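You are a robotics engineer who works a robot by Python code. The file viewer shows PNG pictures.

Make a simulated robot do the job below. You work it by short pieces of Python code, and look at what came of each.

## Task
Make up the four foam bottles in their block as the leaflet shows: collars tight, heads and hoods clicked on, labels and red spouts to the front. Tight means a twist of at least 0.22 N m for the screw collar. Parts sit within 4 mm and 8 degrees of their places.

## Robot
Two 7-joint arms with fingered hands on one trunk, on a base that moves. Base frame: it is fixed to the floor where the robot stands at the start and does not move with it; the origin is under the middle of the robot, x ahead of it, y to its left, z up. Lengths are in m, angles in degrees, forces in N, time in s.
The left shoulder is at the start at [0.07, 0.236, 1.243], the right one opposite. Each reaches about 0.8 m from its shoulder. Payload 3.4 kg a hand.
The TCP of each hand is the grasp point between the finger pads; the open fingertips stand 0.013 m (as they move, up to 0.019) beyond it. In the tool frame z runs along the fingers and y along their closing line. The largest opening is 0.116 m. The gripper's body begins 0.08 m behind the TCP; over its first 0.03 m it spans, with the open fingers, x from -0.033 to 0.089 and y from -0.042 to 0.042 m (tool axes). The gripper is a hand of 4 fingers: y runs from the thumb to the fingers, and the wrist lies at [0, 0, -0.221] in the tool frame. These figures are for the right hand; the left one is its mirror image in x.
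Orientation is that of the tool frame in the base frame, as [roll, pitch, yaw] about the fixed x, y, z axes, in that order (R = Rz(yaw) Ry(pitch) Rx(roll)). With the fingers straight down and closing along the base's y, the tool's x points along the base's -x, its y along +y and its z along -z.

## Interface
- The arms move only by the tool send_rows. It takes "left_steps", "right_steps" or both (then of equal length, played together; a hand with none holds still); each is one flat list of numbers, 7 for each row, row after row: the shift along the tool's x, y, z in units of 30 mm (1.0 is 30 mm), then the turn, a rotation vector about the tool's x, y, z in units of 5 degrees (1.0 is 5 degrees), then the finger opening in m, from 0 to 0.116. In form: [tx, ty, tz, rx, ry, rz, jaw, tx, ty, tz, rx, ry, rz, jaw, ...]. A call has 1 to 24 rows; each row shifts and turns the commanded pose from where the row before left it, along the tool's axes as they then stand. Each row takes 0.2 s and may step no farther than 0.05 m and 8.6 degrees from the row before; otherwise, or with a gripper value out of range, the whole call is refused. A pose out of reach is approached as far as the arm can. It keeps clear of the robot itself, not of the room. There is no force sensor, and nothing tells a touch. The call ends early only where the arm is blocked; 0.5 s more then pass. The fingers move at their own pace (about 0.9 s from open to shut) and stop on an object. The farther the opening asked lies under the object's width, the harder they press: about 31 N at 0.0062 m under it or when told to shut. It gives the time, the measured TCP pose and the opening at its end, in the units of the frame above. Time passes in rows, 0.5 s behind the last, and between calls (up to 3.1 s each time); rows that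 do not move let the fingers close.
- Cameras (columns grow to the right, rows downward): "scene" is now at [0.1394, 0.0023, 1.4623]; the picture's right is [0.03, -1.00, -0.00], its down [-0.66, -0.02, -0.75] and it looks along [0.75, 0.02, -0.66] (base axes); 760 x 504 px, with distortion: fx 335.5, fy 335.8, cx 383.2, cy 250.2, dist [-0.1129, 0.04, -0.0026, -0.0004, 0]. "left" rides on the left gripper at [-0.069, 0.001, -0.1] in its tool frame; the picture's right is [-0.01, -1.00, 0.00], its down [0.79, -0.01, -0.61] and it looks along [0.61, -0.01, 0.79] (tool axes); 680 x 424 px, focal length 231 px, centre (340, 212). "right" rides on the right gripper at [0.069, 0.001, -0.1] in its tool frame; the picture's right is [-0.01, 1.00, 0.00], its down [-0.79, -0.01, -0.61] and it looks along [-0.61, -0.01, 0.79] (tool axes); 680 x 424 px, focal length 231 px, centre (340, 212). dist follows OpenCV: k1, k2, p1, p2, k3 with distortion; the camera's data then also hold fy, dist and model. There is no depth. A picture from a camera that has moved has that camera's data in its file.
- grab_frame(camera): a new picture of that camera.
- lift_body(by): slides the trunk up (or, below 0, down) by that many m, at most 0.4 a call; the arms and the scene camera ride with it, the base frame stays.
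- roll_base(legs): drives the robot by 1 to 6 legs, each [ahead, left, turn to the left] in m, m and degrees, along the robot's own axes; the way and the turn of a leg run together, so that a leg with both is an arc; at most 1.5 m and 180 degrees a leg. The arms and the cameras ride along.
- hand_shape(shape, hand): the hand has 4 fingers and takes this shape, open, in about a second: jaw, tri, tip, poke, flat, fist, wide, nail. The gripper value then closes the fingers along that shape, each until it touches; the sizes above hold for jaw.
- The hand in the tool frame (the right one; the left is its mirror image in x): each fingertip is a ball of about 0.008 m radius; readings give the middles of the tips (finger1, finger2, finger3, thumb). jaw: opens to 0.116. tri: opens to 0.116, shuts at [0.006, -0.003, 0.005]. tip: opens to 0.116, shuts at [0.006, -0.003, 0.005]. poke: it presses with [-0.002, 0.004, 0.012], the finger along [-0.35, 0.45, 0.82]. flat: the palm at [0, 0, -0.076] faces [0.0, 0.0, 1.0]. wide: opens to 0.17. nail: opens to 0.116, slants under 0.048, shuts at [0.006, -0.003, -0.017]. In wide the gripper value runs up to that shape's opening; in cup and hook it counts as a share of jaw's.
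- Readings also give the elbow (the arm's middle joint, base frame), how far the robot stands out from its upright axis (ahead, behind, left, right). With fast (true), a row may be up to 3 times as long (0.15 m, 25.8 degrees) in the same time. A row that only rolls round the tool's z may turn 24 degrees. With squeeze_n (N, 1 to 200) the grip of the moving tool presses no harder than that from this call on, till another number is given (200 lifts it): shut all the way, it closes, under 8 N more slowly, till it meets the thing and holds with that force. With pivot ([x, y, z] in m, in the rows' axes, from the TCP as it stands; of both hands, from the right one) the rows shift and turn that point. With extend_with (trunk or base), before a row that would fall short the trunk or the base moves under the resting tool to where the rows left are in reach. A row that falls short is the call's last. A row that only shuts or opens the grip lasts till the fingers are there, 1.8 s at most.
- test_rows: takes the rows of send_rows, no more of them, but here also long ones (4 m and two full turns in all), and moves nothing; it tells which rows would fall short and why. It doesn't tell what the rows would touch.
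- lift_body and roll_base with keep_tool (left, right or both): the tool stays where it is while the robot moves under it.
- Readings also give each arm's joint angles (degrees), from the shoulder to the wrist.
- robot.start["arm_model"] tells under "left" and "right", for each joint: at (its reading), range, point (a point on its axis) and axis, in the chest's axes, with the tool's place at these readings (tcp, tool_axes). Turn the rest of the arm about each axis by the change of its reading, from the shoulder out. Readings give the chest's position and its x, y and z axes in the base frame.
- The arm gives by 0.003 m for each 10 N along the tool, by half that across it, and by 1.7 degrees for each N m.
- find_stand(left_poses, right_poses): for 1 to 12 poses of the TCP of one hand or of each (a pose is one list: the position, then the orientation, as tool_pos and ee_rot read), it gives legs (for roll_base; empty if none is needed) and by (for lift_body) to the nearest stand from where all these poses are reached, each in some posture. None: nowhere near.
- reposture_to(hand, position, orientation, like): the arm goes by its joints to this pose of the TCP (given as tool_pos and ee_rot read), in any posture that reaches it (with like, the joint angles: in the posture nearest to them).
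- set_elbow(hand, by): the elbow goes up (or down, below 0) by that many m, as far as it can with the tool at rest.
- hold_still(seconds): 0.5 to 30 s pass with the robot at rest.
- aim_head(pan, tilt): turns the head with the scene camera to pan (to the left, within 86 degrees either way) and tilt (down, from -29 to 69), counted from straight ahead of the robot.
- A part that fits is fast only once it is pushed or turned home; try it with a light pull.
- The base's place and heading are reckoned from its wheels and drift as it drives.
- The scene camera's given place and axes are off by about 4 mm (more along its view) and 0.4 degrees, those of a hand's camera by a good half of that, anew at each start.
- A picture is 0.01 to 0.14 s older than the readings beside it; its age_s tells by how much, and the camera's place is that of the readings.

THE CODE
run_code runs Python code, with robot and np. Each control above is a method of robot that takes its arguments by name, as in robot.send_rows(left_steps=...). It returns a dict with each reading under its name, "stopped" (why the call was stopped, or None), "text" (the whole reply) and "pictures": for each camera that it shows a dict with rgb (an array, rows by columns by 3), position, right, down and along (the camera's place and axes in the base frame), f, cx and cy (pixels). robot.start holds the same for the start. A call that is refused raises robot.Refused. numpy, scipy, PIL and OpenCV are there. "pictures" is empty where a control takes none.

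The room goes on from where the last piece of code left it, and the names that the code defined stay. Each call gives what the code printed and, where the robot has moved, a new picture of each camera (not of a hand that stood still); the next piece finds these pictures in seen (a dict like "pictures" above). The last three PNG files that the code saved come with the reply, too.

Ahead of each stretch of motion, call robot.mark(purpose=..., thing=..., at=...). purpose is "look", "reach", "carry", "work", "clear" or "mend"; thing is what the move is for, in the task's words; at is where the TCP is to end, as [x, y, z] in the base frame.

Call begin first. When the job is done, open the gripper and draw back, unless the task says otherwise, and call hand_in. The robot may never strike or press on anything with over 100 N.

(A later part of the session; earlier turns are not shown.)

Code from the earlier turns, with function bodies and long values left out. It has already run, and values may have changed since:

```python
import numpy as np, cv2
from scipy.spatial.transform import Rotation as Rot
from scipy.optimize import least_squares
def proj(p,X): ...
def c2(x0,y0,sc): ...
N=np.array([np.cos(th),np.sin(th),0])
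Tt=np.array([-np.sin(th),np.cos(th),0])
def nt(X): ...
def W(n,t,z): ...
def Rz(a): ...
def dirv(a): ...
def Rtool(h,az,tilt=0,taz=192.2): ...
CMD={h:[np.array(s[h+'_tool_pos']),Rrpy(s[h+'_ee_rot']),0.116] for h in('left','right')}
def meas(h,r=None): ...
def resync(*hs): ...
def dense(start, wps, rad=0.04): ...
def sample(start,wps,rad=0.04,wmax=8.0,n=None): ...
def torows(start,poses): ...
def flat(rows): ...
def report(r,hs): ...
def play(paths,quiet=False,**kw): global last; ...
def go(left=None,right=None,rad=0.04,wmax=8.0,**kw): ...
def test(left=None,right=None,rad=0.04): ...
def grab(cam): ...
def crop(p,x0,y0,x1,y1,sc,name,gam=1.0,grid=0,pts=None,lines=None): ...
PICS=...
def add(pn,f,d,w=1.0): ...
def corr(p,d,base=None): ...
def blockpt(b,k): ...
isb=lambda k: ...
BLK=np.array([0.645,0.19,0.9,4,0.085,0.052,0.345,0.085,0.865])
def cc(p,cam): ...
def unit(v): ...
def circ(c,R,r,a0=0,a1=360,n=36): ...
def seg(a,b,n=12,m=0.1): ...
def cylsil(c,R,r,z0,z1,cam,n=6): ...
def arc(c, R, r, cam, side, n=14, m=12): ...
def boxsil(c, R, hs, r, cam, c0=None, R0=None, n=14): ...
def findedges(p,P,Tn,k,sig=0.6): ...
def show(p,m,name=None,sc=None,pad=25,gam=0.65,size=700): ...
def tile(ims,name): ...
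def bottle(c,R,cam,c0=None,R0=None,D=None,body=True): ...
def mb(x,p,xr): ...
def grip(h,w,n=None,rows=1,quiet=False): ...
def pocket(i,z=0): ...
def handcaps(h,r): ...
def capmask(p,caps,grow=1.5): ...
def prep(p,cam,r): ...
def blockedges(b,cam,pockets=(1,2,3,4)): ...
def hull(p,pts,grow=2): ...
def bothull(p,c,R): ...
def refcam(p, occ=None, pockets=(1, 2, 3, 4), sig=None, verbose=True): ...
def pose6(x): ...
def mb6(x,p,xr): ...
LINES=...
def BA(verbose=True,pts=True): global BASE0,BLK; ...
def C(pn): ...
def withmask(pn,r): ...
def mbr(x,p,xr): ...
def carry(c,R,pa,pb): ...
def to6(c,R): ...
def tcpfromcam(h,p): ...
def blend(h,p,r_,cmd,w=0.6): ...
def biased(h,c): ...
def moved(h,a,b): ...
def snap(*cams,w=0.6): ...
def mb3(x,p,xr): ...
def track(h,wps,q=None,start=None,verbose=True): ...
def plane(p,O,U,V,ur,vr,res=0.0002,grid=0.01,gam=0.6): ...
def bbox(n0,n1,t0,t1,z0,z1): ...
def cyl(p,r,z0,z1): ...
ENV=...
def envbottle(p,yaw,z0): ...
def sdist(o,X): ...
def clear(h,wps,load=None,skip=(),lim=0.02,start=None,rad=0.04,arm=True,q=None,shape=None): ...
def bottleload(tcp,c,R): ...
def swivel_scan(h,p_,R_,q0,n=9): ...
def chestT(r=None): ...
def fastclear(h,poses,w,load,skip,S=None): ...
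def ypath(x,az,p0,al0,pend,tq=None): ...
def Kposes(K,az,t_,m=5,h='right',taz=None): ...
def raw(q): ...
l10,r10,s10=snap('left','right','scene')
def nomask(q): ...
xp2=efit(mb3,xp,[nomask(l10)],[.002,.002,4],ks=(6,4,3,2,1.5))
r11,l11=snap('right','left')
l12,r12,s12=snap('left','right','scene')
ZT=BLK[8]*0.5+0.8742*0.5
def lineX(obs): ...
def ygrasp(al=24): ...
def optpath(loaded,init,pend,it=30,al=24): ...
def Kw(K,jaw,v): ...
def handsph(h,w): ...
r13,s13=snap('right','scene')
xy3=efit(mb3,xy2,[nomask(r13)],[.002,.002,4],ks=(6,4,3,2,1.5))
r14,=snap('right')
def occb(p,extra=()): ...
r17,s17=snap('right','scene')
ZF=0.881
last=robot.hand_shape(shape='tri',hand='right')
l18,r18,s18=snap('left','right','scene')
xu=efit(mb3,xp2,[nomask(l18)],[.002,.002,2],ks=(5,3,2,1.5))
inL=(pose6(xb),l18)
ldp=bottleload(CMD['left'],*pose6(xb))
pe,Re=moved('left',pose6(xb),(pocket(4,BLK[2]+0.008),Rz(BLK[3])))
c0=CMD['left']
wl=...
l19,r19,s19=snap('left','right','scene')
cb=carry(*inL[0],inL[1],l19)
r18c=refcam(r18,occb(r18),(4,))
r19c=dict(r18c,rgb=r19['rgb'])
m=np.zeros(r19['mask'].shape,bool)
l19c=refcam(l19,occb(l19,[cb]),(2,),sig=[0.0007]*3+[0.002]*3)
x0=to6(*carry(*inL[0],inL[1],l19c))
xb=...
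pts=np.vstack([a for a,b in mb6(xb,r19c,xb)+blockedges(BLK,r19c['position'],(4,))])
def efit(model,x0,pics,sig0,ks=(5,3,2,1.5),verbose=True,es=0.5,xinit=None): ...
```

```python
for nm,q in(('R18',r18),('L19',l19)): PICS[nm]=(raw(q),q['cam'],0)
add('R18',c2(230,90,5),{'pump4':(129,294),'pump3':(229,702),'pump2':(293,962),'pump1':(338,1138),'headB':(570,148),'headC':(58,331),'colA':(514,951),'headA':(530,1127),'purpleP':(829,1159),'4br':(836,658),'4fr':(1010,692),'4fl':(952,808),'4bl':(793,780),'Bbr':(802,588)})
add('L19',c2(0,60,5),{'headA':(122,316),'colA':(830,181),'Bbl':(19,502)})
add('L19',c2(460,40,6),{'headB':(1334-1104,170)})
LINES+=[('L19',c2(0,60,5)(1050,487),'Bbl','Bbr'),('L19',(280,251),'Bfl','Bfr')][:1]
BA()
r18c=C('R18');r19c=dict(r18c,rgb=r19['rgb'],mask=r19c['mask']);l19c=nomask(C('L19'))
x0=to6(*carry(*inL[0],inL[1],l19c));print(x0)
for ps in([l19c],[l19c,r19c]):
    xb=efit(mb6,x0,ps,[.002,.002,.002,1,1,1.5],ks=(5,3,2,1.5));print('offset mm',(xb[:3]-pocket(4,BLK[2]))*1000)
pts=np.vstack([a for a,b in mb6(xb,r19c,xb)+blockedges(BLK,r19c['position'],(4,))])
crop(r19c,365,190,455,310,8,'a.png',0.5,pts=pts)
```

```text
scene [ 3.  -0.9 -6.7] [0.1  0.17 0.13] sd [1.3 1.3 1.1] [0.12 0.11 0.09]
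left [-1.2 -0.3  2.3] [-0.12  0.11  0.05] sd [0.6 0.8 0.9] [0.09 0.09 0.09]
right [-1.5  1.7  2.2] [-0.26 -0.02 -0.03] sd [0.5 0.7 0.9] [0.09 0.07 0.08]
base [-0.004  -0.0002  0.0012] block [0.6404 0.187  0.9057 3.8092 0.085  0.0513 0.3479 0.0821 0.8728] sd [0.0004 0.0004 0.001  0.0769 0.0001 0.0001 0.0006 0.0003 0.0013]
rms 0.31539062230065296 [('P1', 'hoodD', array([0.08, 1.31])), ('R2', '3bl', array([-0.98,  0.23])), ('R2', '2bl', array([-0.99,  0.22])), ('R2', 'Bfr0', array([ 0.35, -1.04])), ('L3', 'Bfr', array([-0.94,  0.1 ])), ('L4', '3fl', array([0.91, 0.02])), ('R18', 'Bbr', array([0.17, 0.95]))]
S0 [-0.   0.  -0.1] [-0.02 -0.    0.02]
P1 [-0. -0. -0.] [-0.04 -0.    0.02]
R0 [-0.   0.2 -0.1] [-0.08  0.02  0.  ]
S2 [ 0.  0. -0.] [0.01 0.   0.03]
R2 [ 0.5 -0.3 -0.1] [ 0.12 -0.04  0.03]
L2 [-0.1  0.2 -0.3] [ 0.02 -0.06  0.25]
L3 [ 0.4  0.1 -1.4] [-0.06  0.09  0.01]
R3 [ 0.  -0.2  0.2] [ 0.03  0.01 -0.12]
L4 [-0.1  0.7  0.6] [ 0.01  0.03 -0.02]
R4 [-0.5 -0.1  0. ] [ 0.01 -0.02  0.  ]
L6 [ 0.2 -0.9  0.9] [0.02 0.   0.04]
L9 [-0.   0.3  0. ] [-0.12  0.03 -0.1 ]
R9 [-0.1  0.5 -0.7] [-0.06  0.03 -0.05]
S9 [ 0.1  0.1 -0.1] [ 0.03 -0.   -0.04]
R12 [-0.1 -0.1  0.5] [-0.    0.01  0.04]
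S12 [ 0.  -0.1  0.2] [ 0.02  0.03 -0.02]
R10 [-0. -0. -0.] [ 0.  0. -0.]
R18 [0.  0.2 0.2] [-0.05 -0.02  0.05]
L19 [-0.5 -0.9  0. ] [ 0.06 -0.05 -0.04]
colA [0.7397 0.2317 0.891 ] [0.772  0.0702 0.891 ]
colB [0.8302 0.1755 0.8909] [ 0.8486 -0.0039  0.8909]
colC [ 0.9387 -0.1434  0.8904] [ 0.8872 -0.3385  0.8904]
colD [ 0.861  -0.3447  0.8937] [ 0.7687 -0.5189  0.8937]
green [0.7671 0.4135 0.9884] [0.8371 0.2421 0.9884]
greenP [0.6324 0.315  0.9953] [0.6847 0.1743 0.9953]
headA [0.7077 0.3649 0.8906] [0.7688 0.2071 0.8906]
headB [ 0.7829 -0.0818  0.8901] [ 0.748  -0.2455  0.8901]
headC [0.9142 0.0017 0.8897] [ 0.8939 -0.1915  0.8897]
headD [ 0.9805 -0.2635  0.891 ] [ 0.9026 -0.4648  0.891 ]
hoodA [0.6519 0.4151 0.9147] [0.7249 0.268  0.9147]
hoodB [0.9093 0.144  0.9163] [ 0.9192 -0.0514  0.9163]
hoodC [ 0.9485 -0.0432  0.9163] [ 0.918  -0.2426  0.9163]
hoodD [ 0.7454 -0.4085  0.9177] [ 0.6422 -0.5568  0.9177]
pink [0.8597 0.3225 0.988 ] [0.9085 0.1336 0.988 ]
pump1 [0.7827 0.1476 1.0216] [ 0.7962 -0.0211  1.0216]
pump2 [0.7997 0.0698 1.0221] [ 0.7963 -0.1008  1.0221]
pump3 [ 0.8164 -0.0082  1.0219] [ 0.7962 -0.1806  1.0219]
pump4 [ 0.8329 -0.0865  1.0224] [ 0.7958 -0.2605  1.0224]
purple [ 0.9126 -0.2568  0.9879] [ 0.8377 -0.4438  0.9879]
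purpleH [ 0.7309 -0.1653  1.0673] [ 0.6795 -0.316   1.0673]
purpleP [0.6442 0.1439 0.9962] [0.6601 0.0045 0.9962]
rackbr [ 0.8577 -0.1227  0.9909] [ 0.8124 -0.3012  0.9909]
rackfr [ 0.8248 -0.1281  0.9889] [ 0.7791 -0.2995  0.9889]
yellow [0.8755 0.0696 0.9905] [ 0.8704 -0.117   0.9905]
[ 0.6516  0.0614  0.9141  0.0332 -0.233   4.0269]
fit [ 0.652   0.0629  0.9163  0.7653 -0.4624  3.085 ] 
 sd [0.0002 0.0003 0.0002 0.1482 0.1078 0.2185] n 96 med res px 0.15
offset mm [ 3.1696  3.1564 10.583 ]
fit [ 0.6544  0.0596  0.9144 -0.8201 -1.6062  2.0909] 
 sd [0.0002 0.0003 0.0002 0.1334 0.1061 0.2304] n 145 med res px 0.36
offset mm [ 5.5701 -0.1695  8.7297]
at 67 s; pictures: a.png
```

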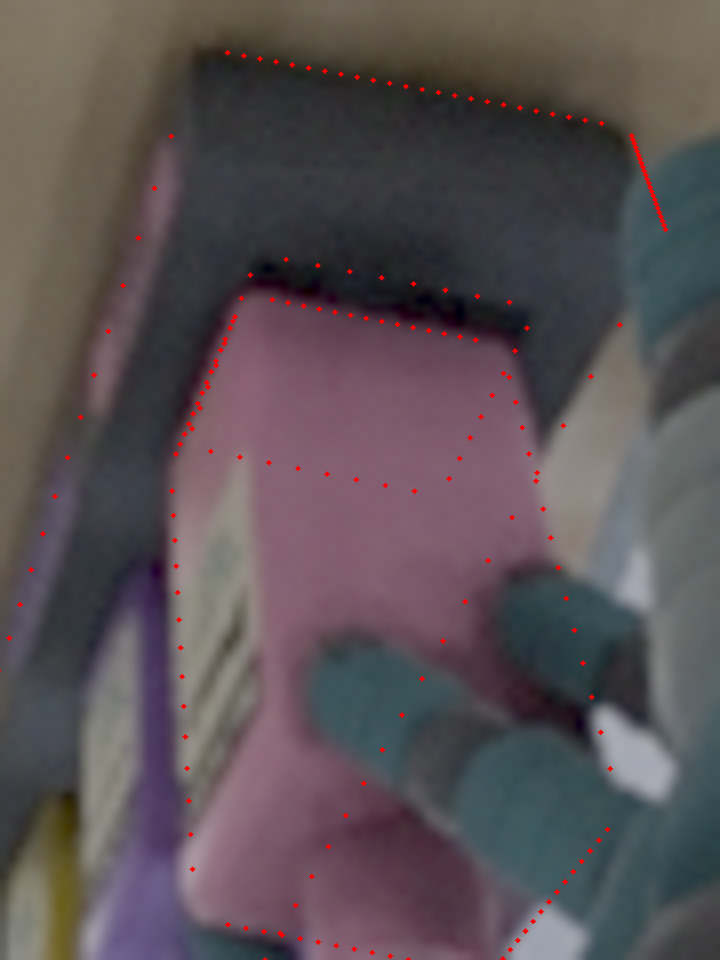

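```python
for nm,q in(('l10',l10),('l11',l11),('l12',l12),('l18',l18)):
    x_=efit(mb6,np.r_[xp2[:2],ZT,0,0,xp2[2]],[nomask(q)],[.003,.003,.002,2,2,2],ks=(5,3,2,1.5),verbose=False);print(nm,x_)
for nm,q in(('r13',r13),('r14',r14)):
    x_=efit(mb6,np.r_[xy3[:2],ZT,0,0,xy3[2]],[nomask(q)],[.003,.003,.002,2,2,2],ks=(5,3,2,1.5),verbose=False);print(nm,x_)
print(last['left_fingertips'])
tile([crop(q,270,125,420,265,5,None,0.5) for q in(l11,l19)],'a.png')
```

```text
l10 [ 0.8593  0.3219  0.875   0.2589 -0.3088 13.7522]
l11 [ 0.8594  0.322   0.8747  0.1572 -0.428  13.1941]
l12 [ 0.8588  0.3213  0.8756 -0.398  -0.7783 13.0854]
l18 [ 0.8584  0.3218  0.8757  0.5818 -0.5525 13.5697]
r13 [ 0.8781  0.0698  0.8747  0.332  -0.7804 11.972 ]
r14 [ 0.8777  0.0703  0.8754  0.7527 -0.5864 11.8538]
[[-0.0194, 0.0293, 0.0038], [0.019, 0.0298, 0.0043], [0.0193, -0.0305, 0.004], [-0.0188, -0.0299, 0.0038]]
at 67 s; pictures: a.png
```

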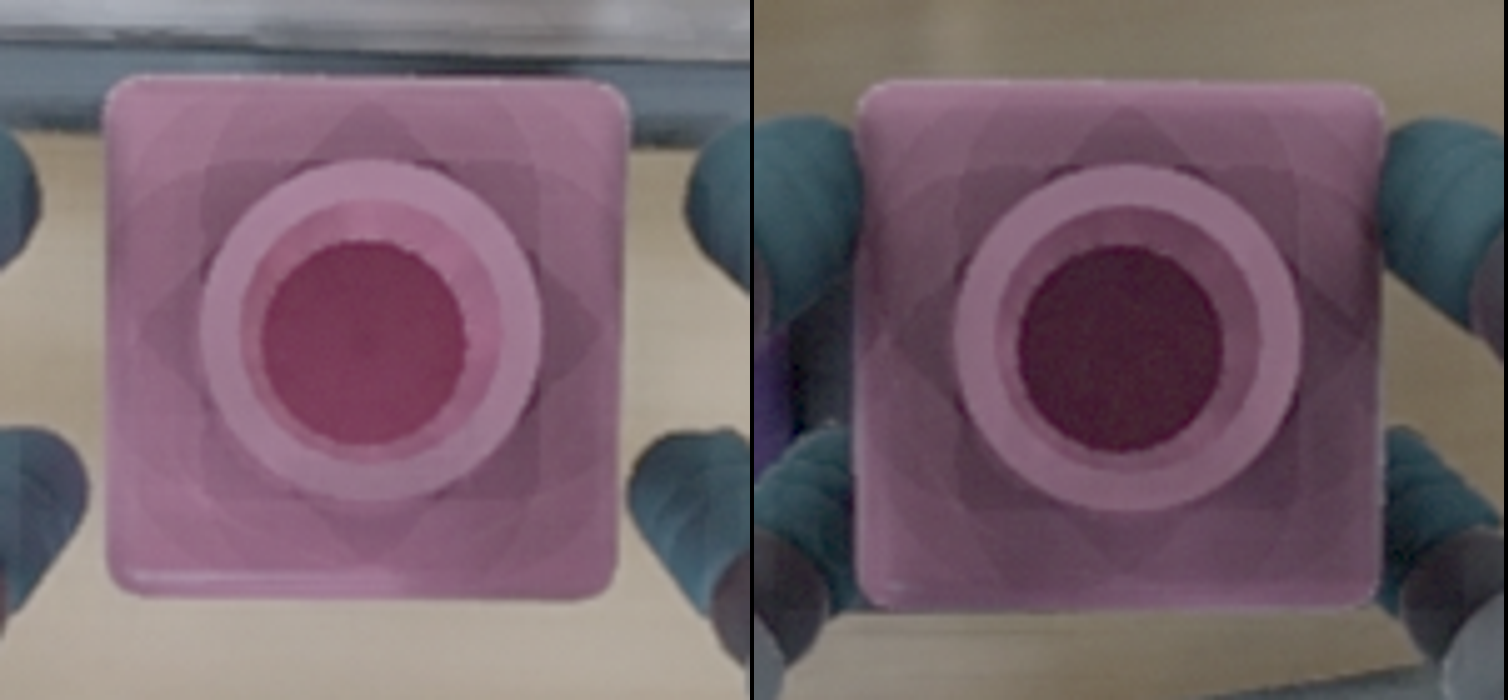

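```python
xb=np.r_[pocket(4,BLK[2])+[0.0037,0.0015,0.0078],0.3,-0.3,3.0];inL=(pose6(xb),l19c)
pa,Ra=moved('left',pose6(xb),(pocket(4,BLK[2]+0.002),Rz(BLK[3])))
robot.mark(purpose="carry",thing="pink bottle",at=list(pa))
go(left=[(pa,Ra,0,0.005)])
l20,r20=snap('left','right');r20c=dict(r18c,rgb=r20['rgb'])
xb=np.r_[pocket(4,BLK[2]+0.002),0,0,BLK[3]]
pts=np.vstack([a for a,b in mb6(xb,r20c,xb)+blockedges(BLK,r20c['position'],(4,))])
tile([crop(r20c,375,205,445,265,10,None,0.45,pts=pts),crop(r20c,375,205,445,265,10,None,0.45)],'a.png')
```

```text
left pos [0.6445 0.0589 0.9904] nt [ 0.6424 -0.0786  0.9904] err mm [ 0.6 -0.4  0. ] rot err [0.27 0.3  0.12] open 0.0448 q [89.8, 6.7, -103.7, 119.5, -130.4, 88.3, 18.5] elbow nt [0.606  0.2253 1.2375]
t 67.4 stopped None chest [0.2634, 0.0403, 1.2474]
at 67 s; pictures: scene, left, a.png
```

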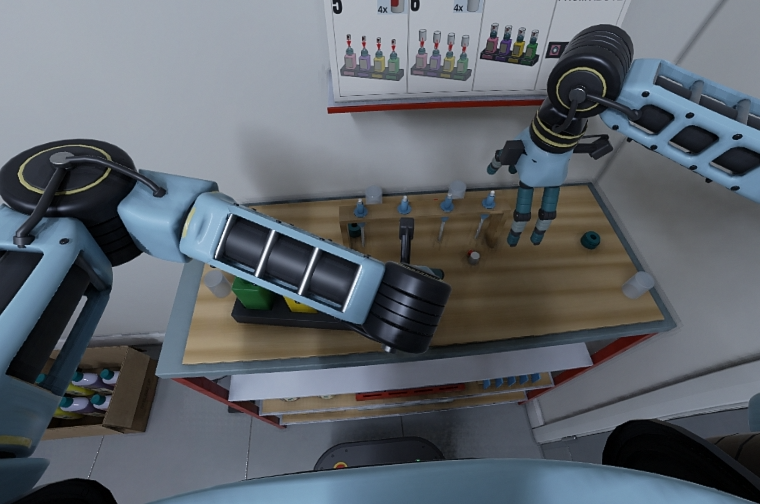

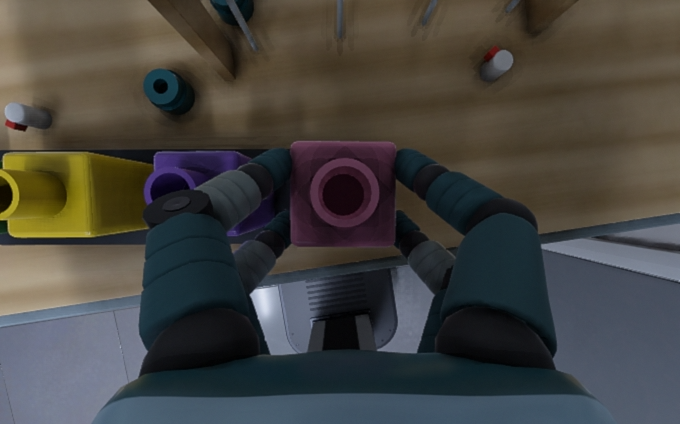

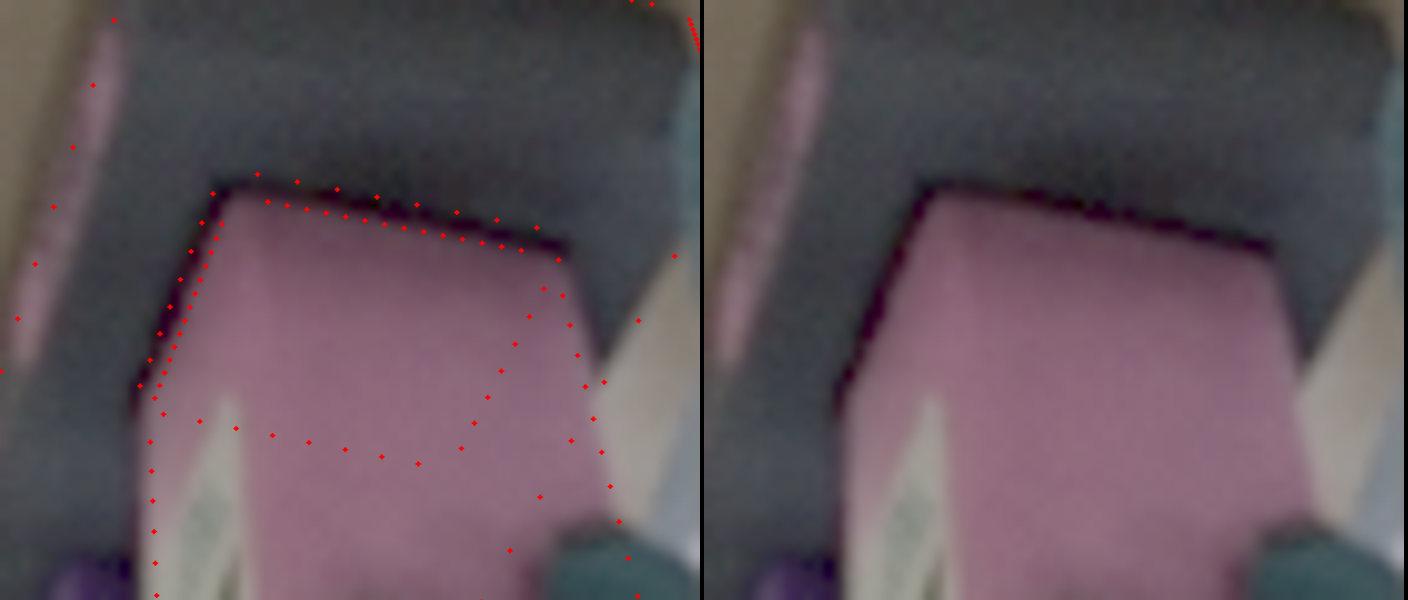

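```python
c0=CMD['left'];pb_=c0[0]+[0,0.0003,-0.0275]
robot.mark(purpose="carry",thing="pink bottle",at=list(pb_))
go(left=[(pb_,c0[1],0,0.008)])
l21,r21=snap('left','right')
xb=efit(mb6,to6(*carry(*inL[0],inL[1],l21)),[nomask(l21)],[.002,.002,.002,1.5,1.5,1.5],ks=(5,3,2,1.5));print('offset mm',(xb[:3]-pocket(4,BLK[2]))*1000)
crop(r21,365,190,455,310,6,'a.png',0.5)
```

```text
left pos [0.6448 0.0596 0.9623] nt [ 0.6428 -0.078   0.9623] err mm [ 0.9  0.  -0.6] rot err [ 0.11  0.19 -0.1 ] open 0.0448 q [87.4, 5.9, -107.3, 117.7, -134.3, 86.3, 19.9] elbow nt [0.6055 0.2203 1.2257]
t 68.8 stopped None chest [0.2635, 0.0403, 1.2474]
fit [0.6467 0.06   0.883  0.061  0.1707 3.0043] 
 sd [0.0002 0.0002 0.0001 0.1207 0.1093 0.1764] n 96 med res px 0.14
offset mm [ -2.1629   0.2515 -22.6744]
at 69 s; pictures: scene, left, a.png
```

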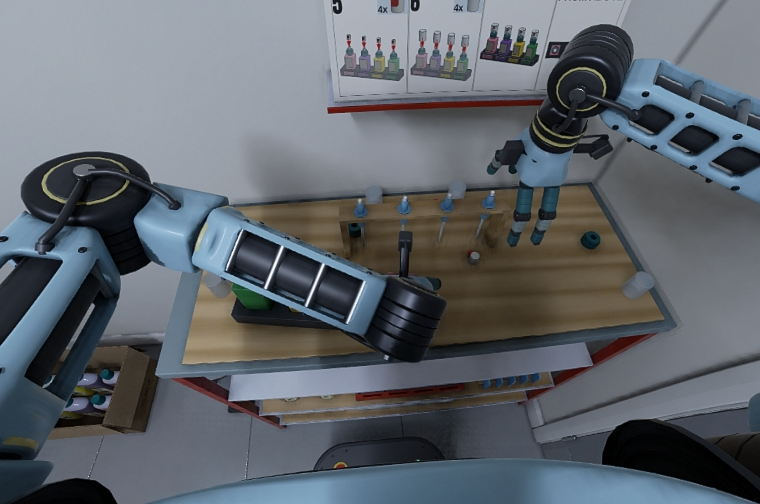

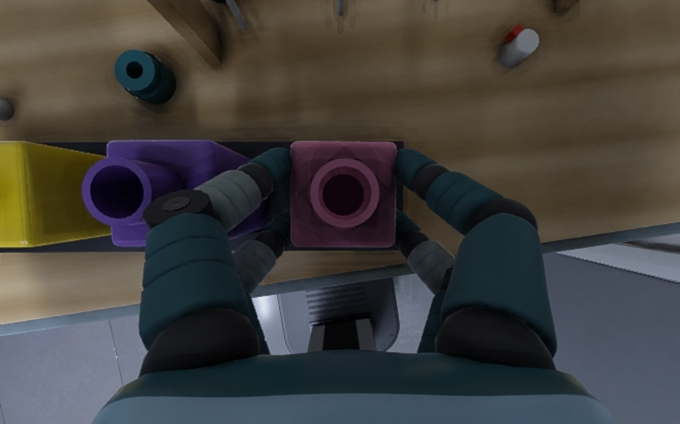

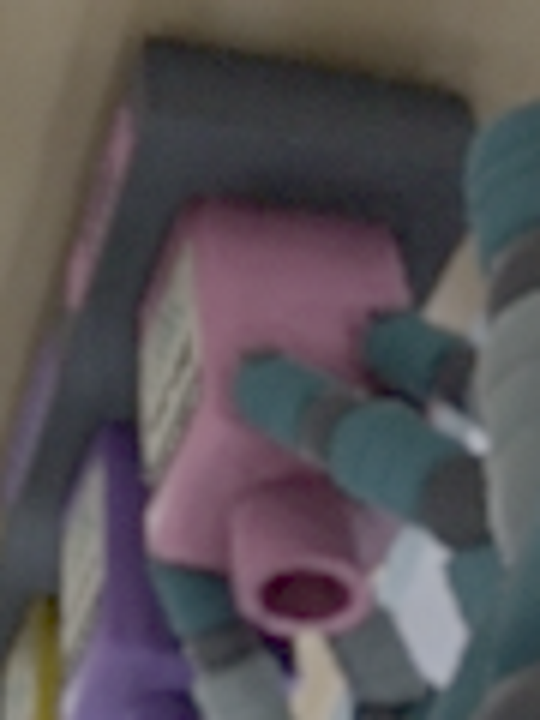

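```python
PLACED=[1,2,3,4];ENV['pink']=envbottle(pocket(4),BLK[3],ZF)
c0=CMD['left']
wl=[(c0[0]+W(-0.012,0,0.075),Rtool('left',10,32,184),0.064,0.035),(W(0.69,-0.03,1.085),Rtool('left',55,18,190),0.08),(W(0.725,-0.02,1.08),Rtool('left',102,8,192),0.10)]
wr=[(W(0.785,-0.26,1.06),Rtool('right',-78,8,192),0.04)]
clear('left',wl,start=[c0[0],c0[1],0.062],rad=0.025);test(left=wl,right=wr,rad=0.025)
robot.mark(purpose="clear",thing="pink bottle",at=list(c0[0]))
play({'left':[[c0[0],c0[1],0.062]]*3},quiet=True)
robot.mark(purpose="reach",thing="pumps",at=list(wl[-1][0]))
go(left=wl,right=wr,rad=0.025)
last=robot.hand_shape(shape='tri',hand='left');CMD['left'][2]=last['left_opening']
print(last['right_fingertips'],last['right_opening'])
l22,r22,s22=snap('left','right','scene')
```

```text
left clear: pink/tip 6@2, purple/finger 8@0, pink/finger 10@1, purple/tip 14@0
   ik err 0.0002 q end [  85.   15.  -75.   94. -102.  102.   76.] q4 min 94 q6 max 102 |q7| max 76
left every row is in reach
left fingertips at the last pose, as now bent (base frame): [[0.681, 0.147, 1.072], [0.689, 0.11, 1.072], [0.747, 0.122, 1.08], [0.739, 0.159, 1.08]]
right every row is in reach
right fingertips at the last pose, as now bent (base frame): [[0.763, -0.12, 1.045], [0.755, -0.083, 1.045], [0.883, -0.055, 1.064], [0.891, -0.093, 1.064]]
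left pos [0.7124 0.1344 1.08  ] nt [ 0.7247 -0.0192  1.08  ] err mm [-0.5  0.7  0. ] rot err [ 0.22 -0.06  0.3 ] open 0.1009 q [84.9, 14.7, -75.3, 94.6, -102.3, 102.1, 77.0] elbow nt [0.6035 0.2647 1.2301]
right pos [ 0.8218 -0.0888  1.0592] nt [ 0.7845 -0.2605  1.0592] err mm [-0.4 -0.6 -0.8] rot err [-0.04  0.2  -0.1 ] open 0.0397 q [87.1, 53.5, -80.5, 99.0, -96.3, 91.7, 45.3] elbow nt [ 0.5174 -0.4544  1.2399]
t 73.7 stopped None chest [0.2638, 0.0408, 1.2474]
[[0.0184, 0.0272, 0.004], [-0.0189, 0.0281, 0.0054], [-0.019, -0.0277, 0.005], [0.0194, -0.028, 0.004]] 0.0408
at 75 s; pictures: scene, right, left
```

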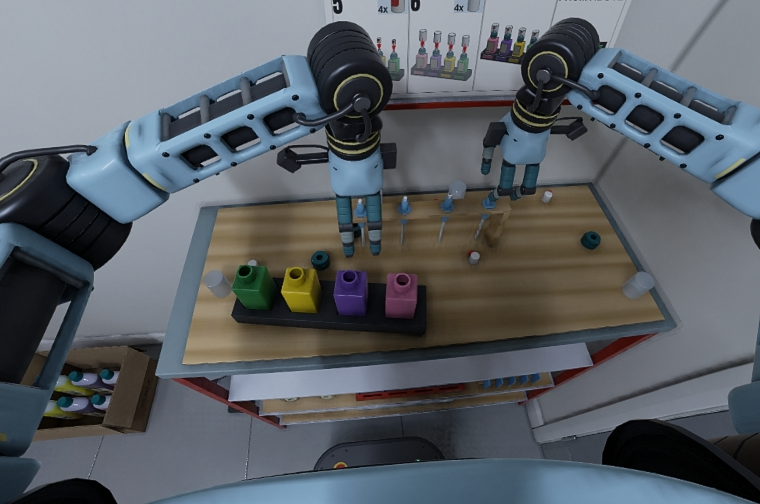

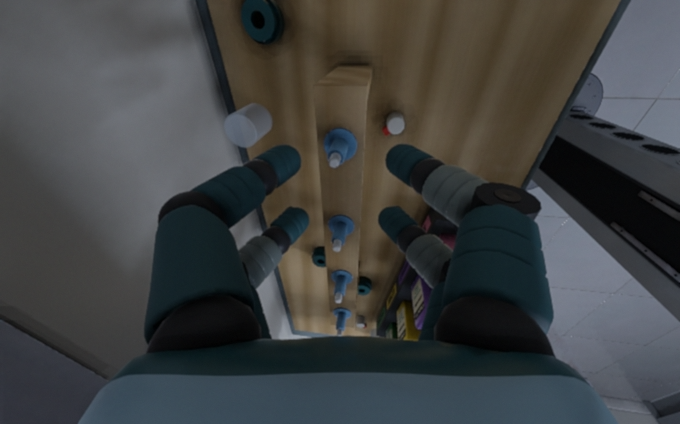

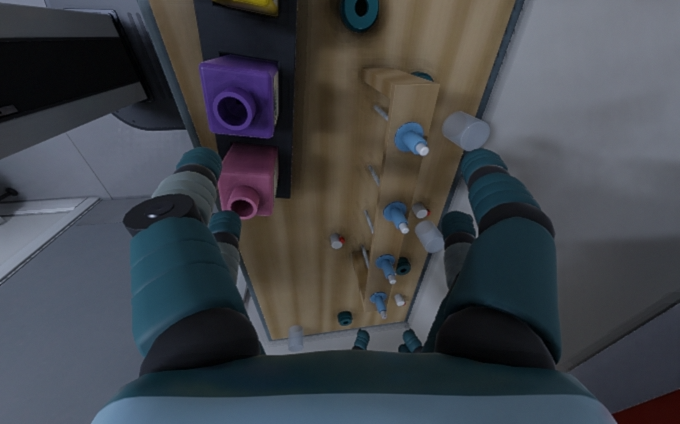

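```python
p4=W(0.796,-0.2603,0);p1_=W(0.7962,-0.021,0)
a=plane(r11,p1_,Tt,np.array([0,0,-1.]),(-0.025,0.025),(-1.035,-0.865),0.0002,0.005)
d_=unit((C('R3')['position']-p4)*[1,1,0]);b=plane(C('R3'),p4,np.cross([0,0,1],d_),np.array([0,0,-1.]),(-0.025,0.025),(-1.035,-0.865),0.0002,0.005)
d_=unit((C('S2')['position']-p1_)*[1,1,0]);c=plane(C('S2'),p1_,np.cross([0,0,1],d_),np.array([0,0,-1.]),(-0.025,0.025),(-1.035,-0.865),0.0002,0.005)
d_=unit((C('S0')['position']-p1_)*[1,1,0]);d=plane(C('S0'),p1_,np.cross([0,0,1],d_),np.array([0,0,-1.]),(-0.025,0.025),(-1.035,-0.865),0.0002,0.005)
tile([a,b,c,d],'a.png')
tile([crop(r22,310,115,375,260,7,None,0.55),crop(l22,380,110,445,245,7,None,0.55),crop(r11,90,265,360,360,4,None,0.55)],'b.png')
```

```text
at 75 s; pictures: a.png
```

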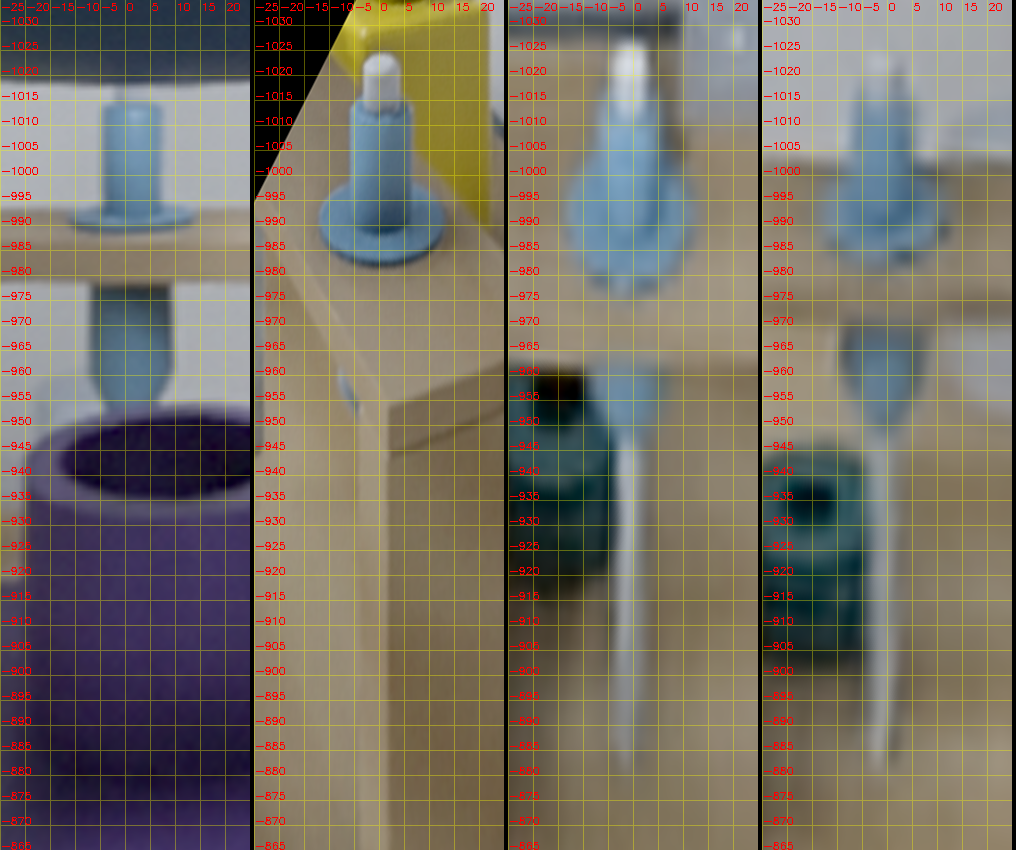

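```python
PD=dict(rf=0.0125,rb=0.006,hb=0.0225,rs=0.0037,hs=0.0305,rl=0.0085,hl=-0.030,rt=0.0025,ht=-0.1095)
def pump(c,R,cam,low=False,top=True):
    z=R[:,2];m=[]
    if top: m+=[arc(c-z*0.0015,R,PD['rf'],cam,1,14,0),arc(c,R,PD['rf'],cam,-1,14,0)]+cylsil(c,R,PD['rb'],0.004,PD['hb'],cam,8)+cylsil(c,R,PD['rs'],PD['hb']+0.003,PD['hs'],cam,4)+[arc(c+z*PD['hs'],R,PD['rs'],cam,-1,8,5)]
    if low: m+=cylsil(c,R,PD['rl'],-0.012,PD['hl'],cam,6)+cylsil(c,R,PD['rt'],-0.044,PD['ht'],cam,16)
    return m
def pose5(x): return x[:3],Rot.from_rotvec(np.radians([x[3],x[4],0])).as_matrix()
def mp3(x,p,xr): return pump(x[:3],np.eye(3),p['position'])
def mp5(x,p,xr): return pump(*pose5(x),p['position'],True)
PP={}
for i,t_ in enumerate((-0.021,-0.1008,-0.1806,-0.2604)):
    PP[i+1]=efit(mp3,W(0.7962,t_,0.9915),[nomask(l22),nomask(r22),s22] if i!=0 else [nomask(l22),nomask(r22)],[.002,.002,.001],ks=(3,2,1.5),verbose=False);print(i+1,nt(PP[i+1]))
tile([show(r22,mp3(PP[4],r22,0),size=500,pad=10),show(l22,mp3(PP[1],l22,0),size=500,pad=10)],'a.png')
def pinchpose(h,pt,az,tilt,taz=None,pair=1):
    R=Rtool(h,az,tilt,az if taz is None else taz);sg=(1 if h=='right' else -1)*pair
    return np.array(pt)-R@[sg*0.019,0,0.0045],R
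def pumpload(tcp,c,R):
    P=[[r_*np.cos(u),r_*np.sin(u),z] for z,r_ in[(0,.0125),(-.01,.0085),(-.02,.0085),(-.03,.0085),(-.04,.004)]+[(z,.0025) for z in np.arange(-0.045,-0.111,-0.008)] for u in np.arange(8)*np.pi/4]
    return((np.array(P)@R.T+c-tcp[0])@tcp[1],0.01)
def pumpout(h,c,az,tilt,lean=14):
    # poses that draw the pump up out of its hole, leaning it toward the robot about the hole
    g=pinchpose(h,c+[0,0,0.0135],az,tilt);hole=c-[0,0,0.005];out=[]
    for d,b in((0.042,0),(0.08,lean*0.7),(0.122,lean)):
        Q=Rot.from_rotvec(np.cross([0,0,1.],-N)*np.radians(b)).as_matrix()
        out.append((hole+Q@(g[0]+[0,0,d]-hole),Q@g[1],0,0.022))
    return g,out
for h,i,az in(('right',4,-125),('right',3,-125),('left',1,149),('left',2,149)):
  for tl in(20,25):
    g,out=pumpout(h,PP[i],az,tl);print(h,i,tl)
    q_=clear(h,[(g[0]-g[1][:,2]*0.045,g[1],0.03),(*g,0.03)],skip=['pump%d'%i],lim=0.015)
    clear(h,out,pumpload(g,PP[i],np.eye(3)),skip=['pump%d'%i,'rack','table'],start=[*g,0],q=q_,rad=0.01)
```

```text
1 [ 0.796  -0.0212  0.9911]
2 [ 0.7958 -0.1008  0.9919]
3 [ 0.7958 -0.1808  0.9918]
4 [ 0.7956 -0.2606  0.9929]
right 4 20
right clear: rack/tip 7@39
   ik err 0.0001 q end [ 78.  58. -78.  98. -95.  72.  86.] q4 min 98 q6 max 91 |q7| max 86
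right clear: ledge/palm 10@11, ledge/backbox 17@7, ledge/finger 17@27
   ik err 0.0000 q end [ 86.  71. -71. 118. -96.  75.  94.] q4 min 98 q6 max 77 |q7| max 94
right 4 25
right clear: rack/tip 7@39
   ik err 0.0001 q end [ 76.  62. -78. 101. -94.  66.  85.] q4 min 98 q6 max 91 |q7| max 85
right clear: ledge/palm 17@12, ledge/finger 20@26
   ik err 0.0000 q end [ 84.  75. -70. 121. -95.  68.  93.] q4 min 101 q6 max 71 |q7| max 93
right 3 20
right clear: rack/tip 6@39
   ik err 0.0001 q end [  78.   48.  -79.   99. -100.   73.   97.] q4 min 98 q6 max 91 |q7| max 98
right clear: ledge/palm 10@11, ledge/backbox 16@7, ledge/finger 17@27
   ik err 0.0000 q end [  87.   57.  -72.  119. -102.   78.  107.] q4 min 99 q6 max 78 |q7| max 107
right 3 25
right clear: rack/tip 6@39
   ik err 0.0001 q end [  77.   52.  -78.  103. -101.   68.   98.] q4 min 98 q6 max 91 |q7| max 98
right clear: ledge/palm 17@12
   ik err 0.0000 q end [  85.   61.  -72.  122. -104.   72.  107.] q4 min 103 q6 max 72 |q7| max 107
left 1 20
left clear: rack/tip 5@39
   ik err 0.0001 q end [  73.   17.  -72.   84. -114.   81.  110.] q4 min 84 q6 max 101 |q7| max 111
left clear: ledge/palm 10@11, ledge/backbox 16@7, ledge/finger 17@27
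   ik err 0.0000 q end [  82.   22.  -68.  105. -118.   90.  122.] q4 min 84 q6 max 90 |q7| max 122
left 1 25
left clear: rack/tip 5@39, rack/finger 15@39
   ik err 0.0001 q end [  71.   21.  -72.   90. -117.   78.  112.] q4 min 90 q6 max 101 |q7| max 113
left clear: ledge/palm 17@11
   ik err 0.0000 q end [  80.   25.  -67.  110. -121.   87.  123.] q4 min 90 q6 max 87 |q7| max 123
left 2 20
left clear: rack/tip 6@39
   ik err 0.0001 q end [  76.    2.  -75.   70. -116.   80.  112.] q4 min 70 q6 max 101 |q7| max 113
left clear: ledge/palm 10@11, ledge/backbox 16@7, ledge/finger 17@27
   ik err 0.0000 q end [  85.    7.  -72.   92. -120.   89.  125.] q4 min 70 q6 max 89 |q7| max 125
left 2 25
left clear: rack/tip 6@39
   ik err 0.0001 q end [  74.    6.  -74.   77. -120.   77.  115.] q4 min 77 q6 max 101 |q7| max 116
left clear: ledge/palm 17@12
   ik err 0.0000 q end [  83.   10.  -71.   97. -125.   87.  127.] q4 min 77 q6 max 87 |q7| max 127
at 75 s; pictures: a.png
```

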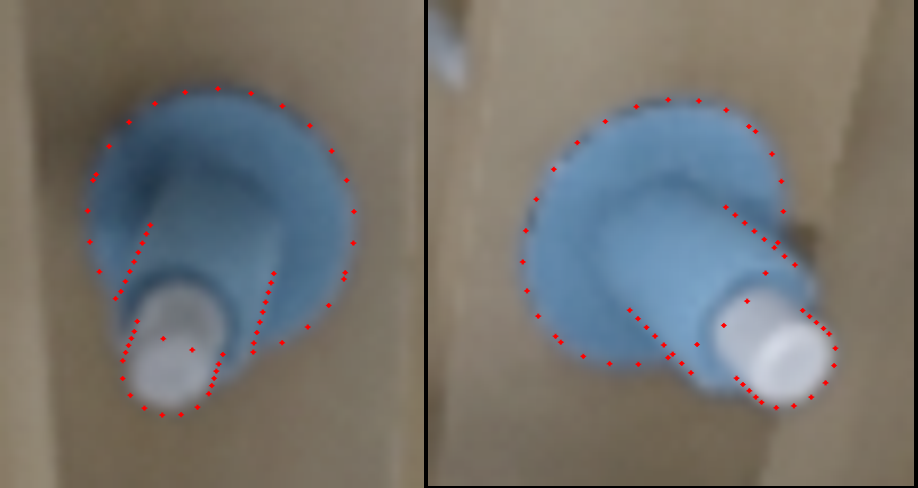

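```python
AZ={'right':-125,'left':149}
for i in PP: PP[i][2]=0.9917
def pumpin(h,i):
    g,out=pumpout(h,PP[i],AZ[h],24)
    return [(g[0]-g[1][:,2]*0.05,g[1],0.03),(*g,0.028,0.018)]
wl,wr=pumpin('left',2),pumpin('right',4)
clear('left',wl,skip=['pump2'],lim=0.015,rad=0.015);clear('right',wr,skip=['pump4'],lim=0.015,rad=0.015)
robot.mark(purpose="reach",thing="pumps",at=list(wr[-1][0]))
go(left=wl,right=wr,rad=0.015)
print(last['left_fingertips'],last['right_fingertips'])
l23,r23,s23=snap('left','right','scene')
def pinchpt(h,pair=1):
    sg=(1 if h=='right' else -1)*pair;return CMD[h][0]+CMD[h][1]@[sg*0.019,0,0.0045]
ims=[]
for h,i,q in(('left',2,l23),('right',4,r23)):
    x_=efit(mp3,PP[i],[nomask(q)],[.002,.002,.0007],ks=(6,4,3,2,1.5));print(h,'pump - pinch, tool axes mm',(x_+[0,0,0.0135]-pinchpt(h))@CMD[h][1]*1000)
    ims.append(show(q,mp3(x_,q,0),size=600,pad=45))
tile(ims,'a.png')
```

```text
left clear: rack/tip 6@39
   ik err 0.0001 q end [  74.    5.  -74.   76. -119.   77.  114.] q4 min 76 q6 max 101 |q7| max 116
right clear: rack/tip 6@39
   ik err 0.0001 q end [ 76.  61. -78. 101. -95.  67.  85.] q4 min 98 q6 max 91 |q7| max 85
left pos [0.8137 0.0643 1.0168] nt [ 0.8089 -0.1091  1.0168] err mm [ 1.2  2.7 -0.2] rot err [0.08 0.3  0.06] open 0.0269 q [75.8, 5.5, -75.7, 76.6, -117.0, 77.2, 115.2] elbow nt [0.6    0.2221 1.1837]
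right pos [ 0.8417 -0.0728  1.0158] nt [ 0.8073 -0.249   1.0158] err mm [ 0.1  1.1 -1.2] rot err [-0.3   0.1  -0.04] open 0.0279 q [79.7, 62.2, -81.1, 101.6, -93.2, 66.9, 85.8] elbow nt [ 0.4846 -0.48    1.216 ]
t 77.2 stopped None chest [0.2656, 0.0409, 1.2427]
[[-0.0191, 0.0226, 0.005], [0.0187, 0.0222, 0.0049], [0.0185, -0.0219, 0.0053], [-0.0187, -0.0216, 0.0052]] [[0.0199, 0.0229, 0.0045], [-0.019, 0.022, 0.0055], [-0.0191, -0.0217, 0.0049], [0.0193, -0.0216, 0.0052]]
fit [0.7995 0.0687 0.9912] 
 sd [0.0003 0.0002 0.0003] n 50 med res px 0.37
left pump - pinch, tool axes mm [0.5012 0.5892 0.7399]
fit [ 0.8329 -0.0855  0.9916] 
 sd [0.0002 0.0002 0.0003] n 58 med res px 0.29
right pump - pinch, tool axes mm [-0.9555  0.4661  0.481 ]
at 77 s; pictures: scene, right, left, a.png
```

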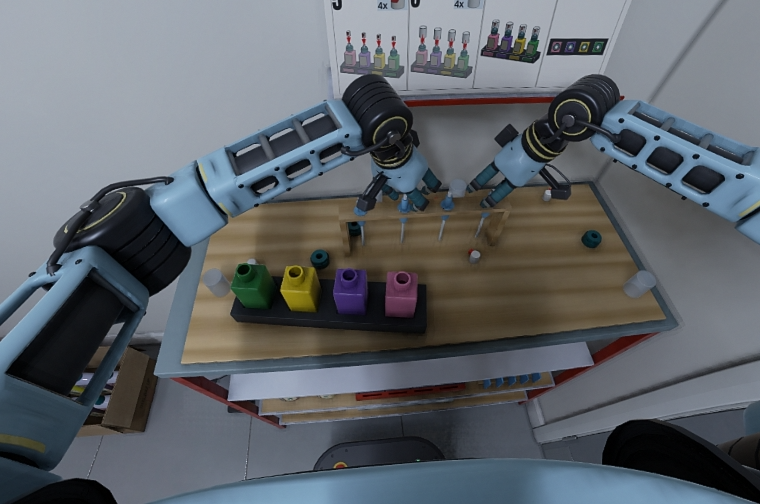

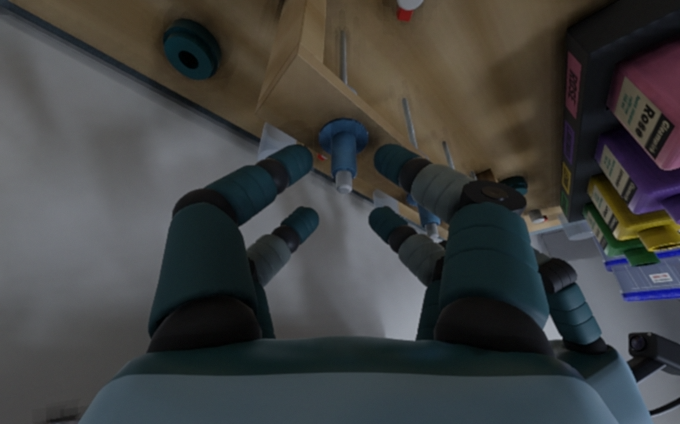

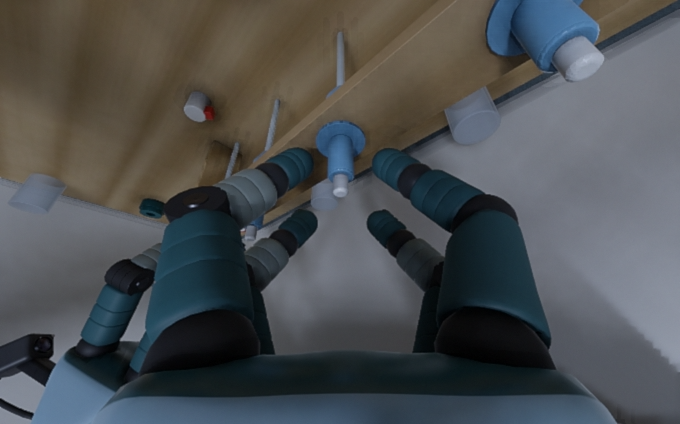

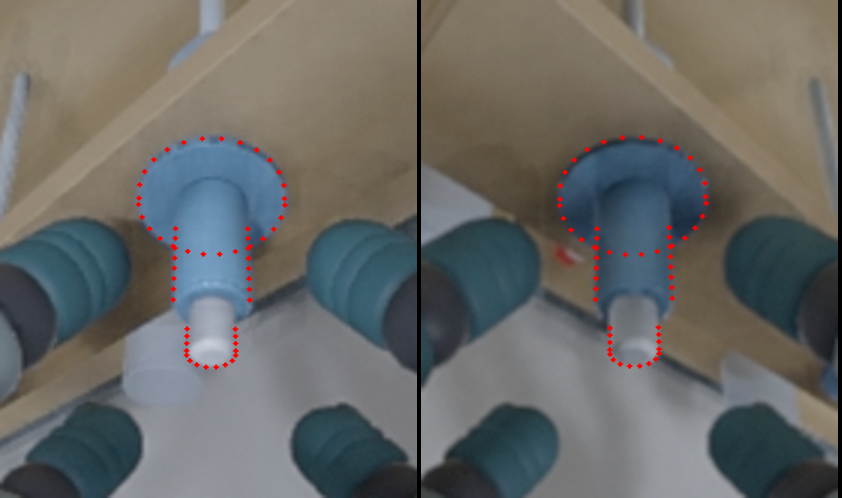

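```python
robot.mark(purpose="reach",thing="pumps",at=list(CMD['right'][0]))
grip(['left','right'],0.0,12)
l24,r24=snap('left','right')
ims=[];XP={}
for h,i,q in(('left',2,l24),('right',4,r24)):
    x_=efit(mp3,PP[i],[nomask(q)],[.002,.002,.0007],ks=(4,3,2,1.5));XP[h]=x_;print(h,'pump - pinch, tool axes mm',(x_+[0,0,0.0135]-pinchpt(h))@CMD[h][1]*1000)
    ims.append(crop(q,270,20,420,260,4,None,0.55,pts=np.vstack([a for a,b in pump(x_,np.eye(3),q['position'],True)])))
tile(ims,'a.png')
```

```text
left pos [0.814  0.0642 1.0169] nt [ 0.8092 -0.1093  1.0169] err mm [ 1.5  2.6 -0.1] rot err [0.08 0.3  0.06] open 0.0041 q [75.9, 5.5, -75.6, 76.6, -116.9, 77.3, 115.1] elbow nt [0.6    0.2221 1.1837]
right pos [ 0.842  -0.0727  1.0159] nt [ 0.8076 -0.249   1.0159] err mm [ 0.4  1.2 -1.1] rot err [-0.3   0.1  -0.04] open 0.0048 q [79.7, 62.1, -81.1, 101.5, -93.2, 67.0, 85.8] elbow nt [ 0.4835 -0.4802  1.2206]
t 78.6 stopped None chest [0.2658, 0.0408, 1.2426]
left tips [[-0.0196, 0.0133, 0.0045], [0.0196, 0.0071, 0.0043], [0.0186, -0.0072, 0.0048], [-0.0183, -0.0122, 0.005]]
right tips [[0.0195, 0.0141, 0.0039], [-0.019, 0.007, 0.0047], [-0.0182, -0.0072, 0.0051], [0.0192, -0.013, 0.0043]]
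fit [0.8007 0.0686 0.9903] 
 sd [0.0003 0.0002 0.0003] n 50 med res px 0.4
left pump - pinch, tool axes mm [1.116  0.0175 2.0559]
fit [ 0.8325 -0.0852  0.9915] 
 sd [0.0002 0.0003 0.0003] n 53 med res px 0.5
right pump - pinch, tool axes mm [-0.8772  0.9962  0.5755]
at 79 s; pictures: scene, right, left, a.png
```

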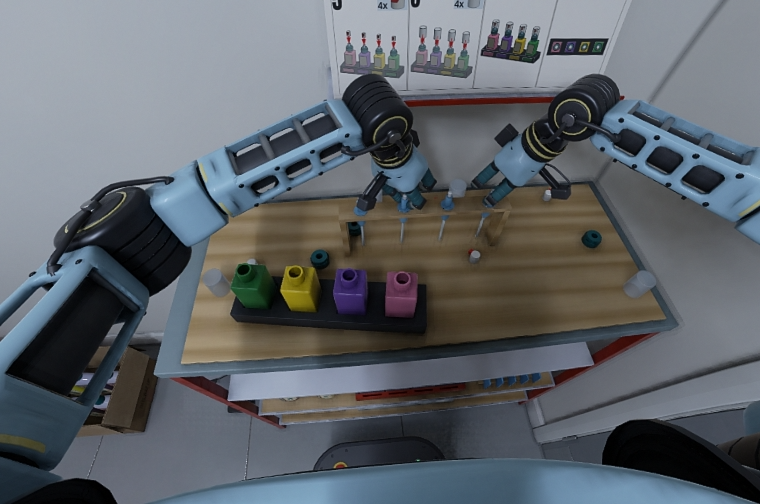

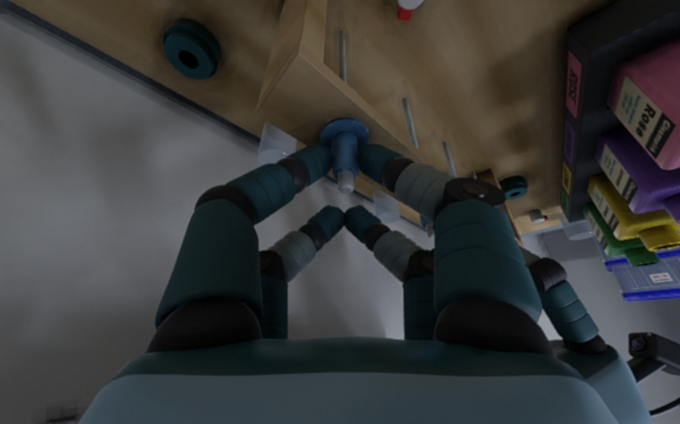

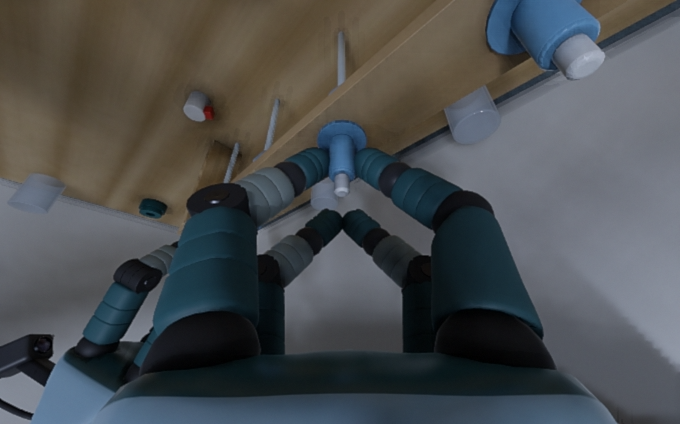

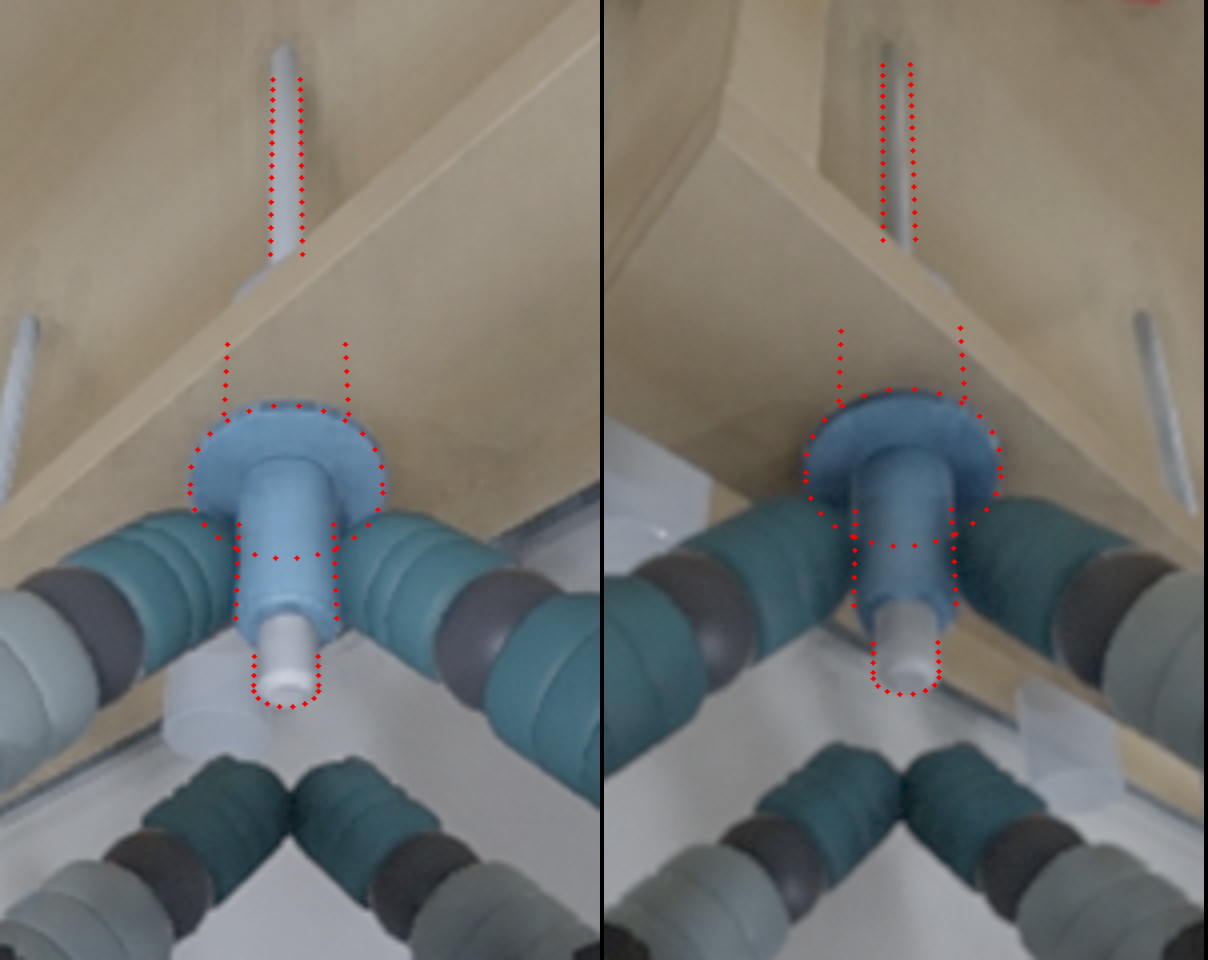

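```python
def mneck(x,p,xr): return bottle(np.array([x[0],x[1],x[2]]),Rz(x[3]),p['position'])[-2:]+[e for e in boxsil(np.array([x[0],x[1],x[2]+0.048]),Rz(x[3]),[0.0241,0.0241,0.048],0.003,p['position'],np.array([xr[0],xr[1],xr[2]+0.048]),Rz(xr[3])) if e[0][:,2].min()>x[2]+0.08]
def sceneref(p,lo=None):
    q=dict(p);m=p['mask'].copy();q['mask']=m
    return refcam(q,occb(q),(),sig=[0.0007,0.0007,0.002,0.001,0.001,0.001])
s22c=sceneref(s22);NK={}
views={1:[s22c,nomask(C('L9')),nomask(r17)],2:[s22c,nomask(C('L19'))],3:[s22c,nomask(l22),nomask(C('R18'))],4:[s22c,nomask(l22)]}
ims=[]
for i in(1,2,3,4):
    x_=efit(mneck,np.r_[pocket(i,ZF-0.001),BLK[3]],views[i],[.002,.002,.001,1.5],ks=(3,2,1.5),verbose=False);NK[i]=x_[:3]+[0,0,0.116];print(i,NK[i],(x_[:3]-pocket(i,ZF))*1000,x_[3])
    ims+=[show(p,mneck(x_,p,x_),size=330,pad=8) for p in views[i][:2]]
tile(ims[:4],'a.png');tile(ims[4:],'b.png')
```

```text
cam corr scene [ 0.1 -0.4  1.7] [ 0.03 -0.   -0.03]
1 [0.6323 0.3141 0.995 ] [ 0.4049 -0.0732 -2.0239] 3.186598027101313
2 [0.6378 0.2301 0.9964] [ 0.31    0.7298 -0.6381] 5.053861043042255
3 [0.6434 0.144  0.9974] [ 0.1868 -0.6035  0.4243] 4.6526929747717904
4 [0.6475 0.0604 0.9973] [-1.3447  0.6316  0.336 ] 1.727647038496722
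at 79 s; pictures: a.png, b.png
```

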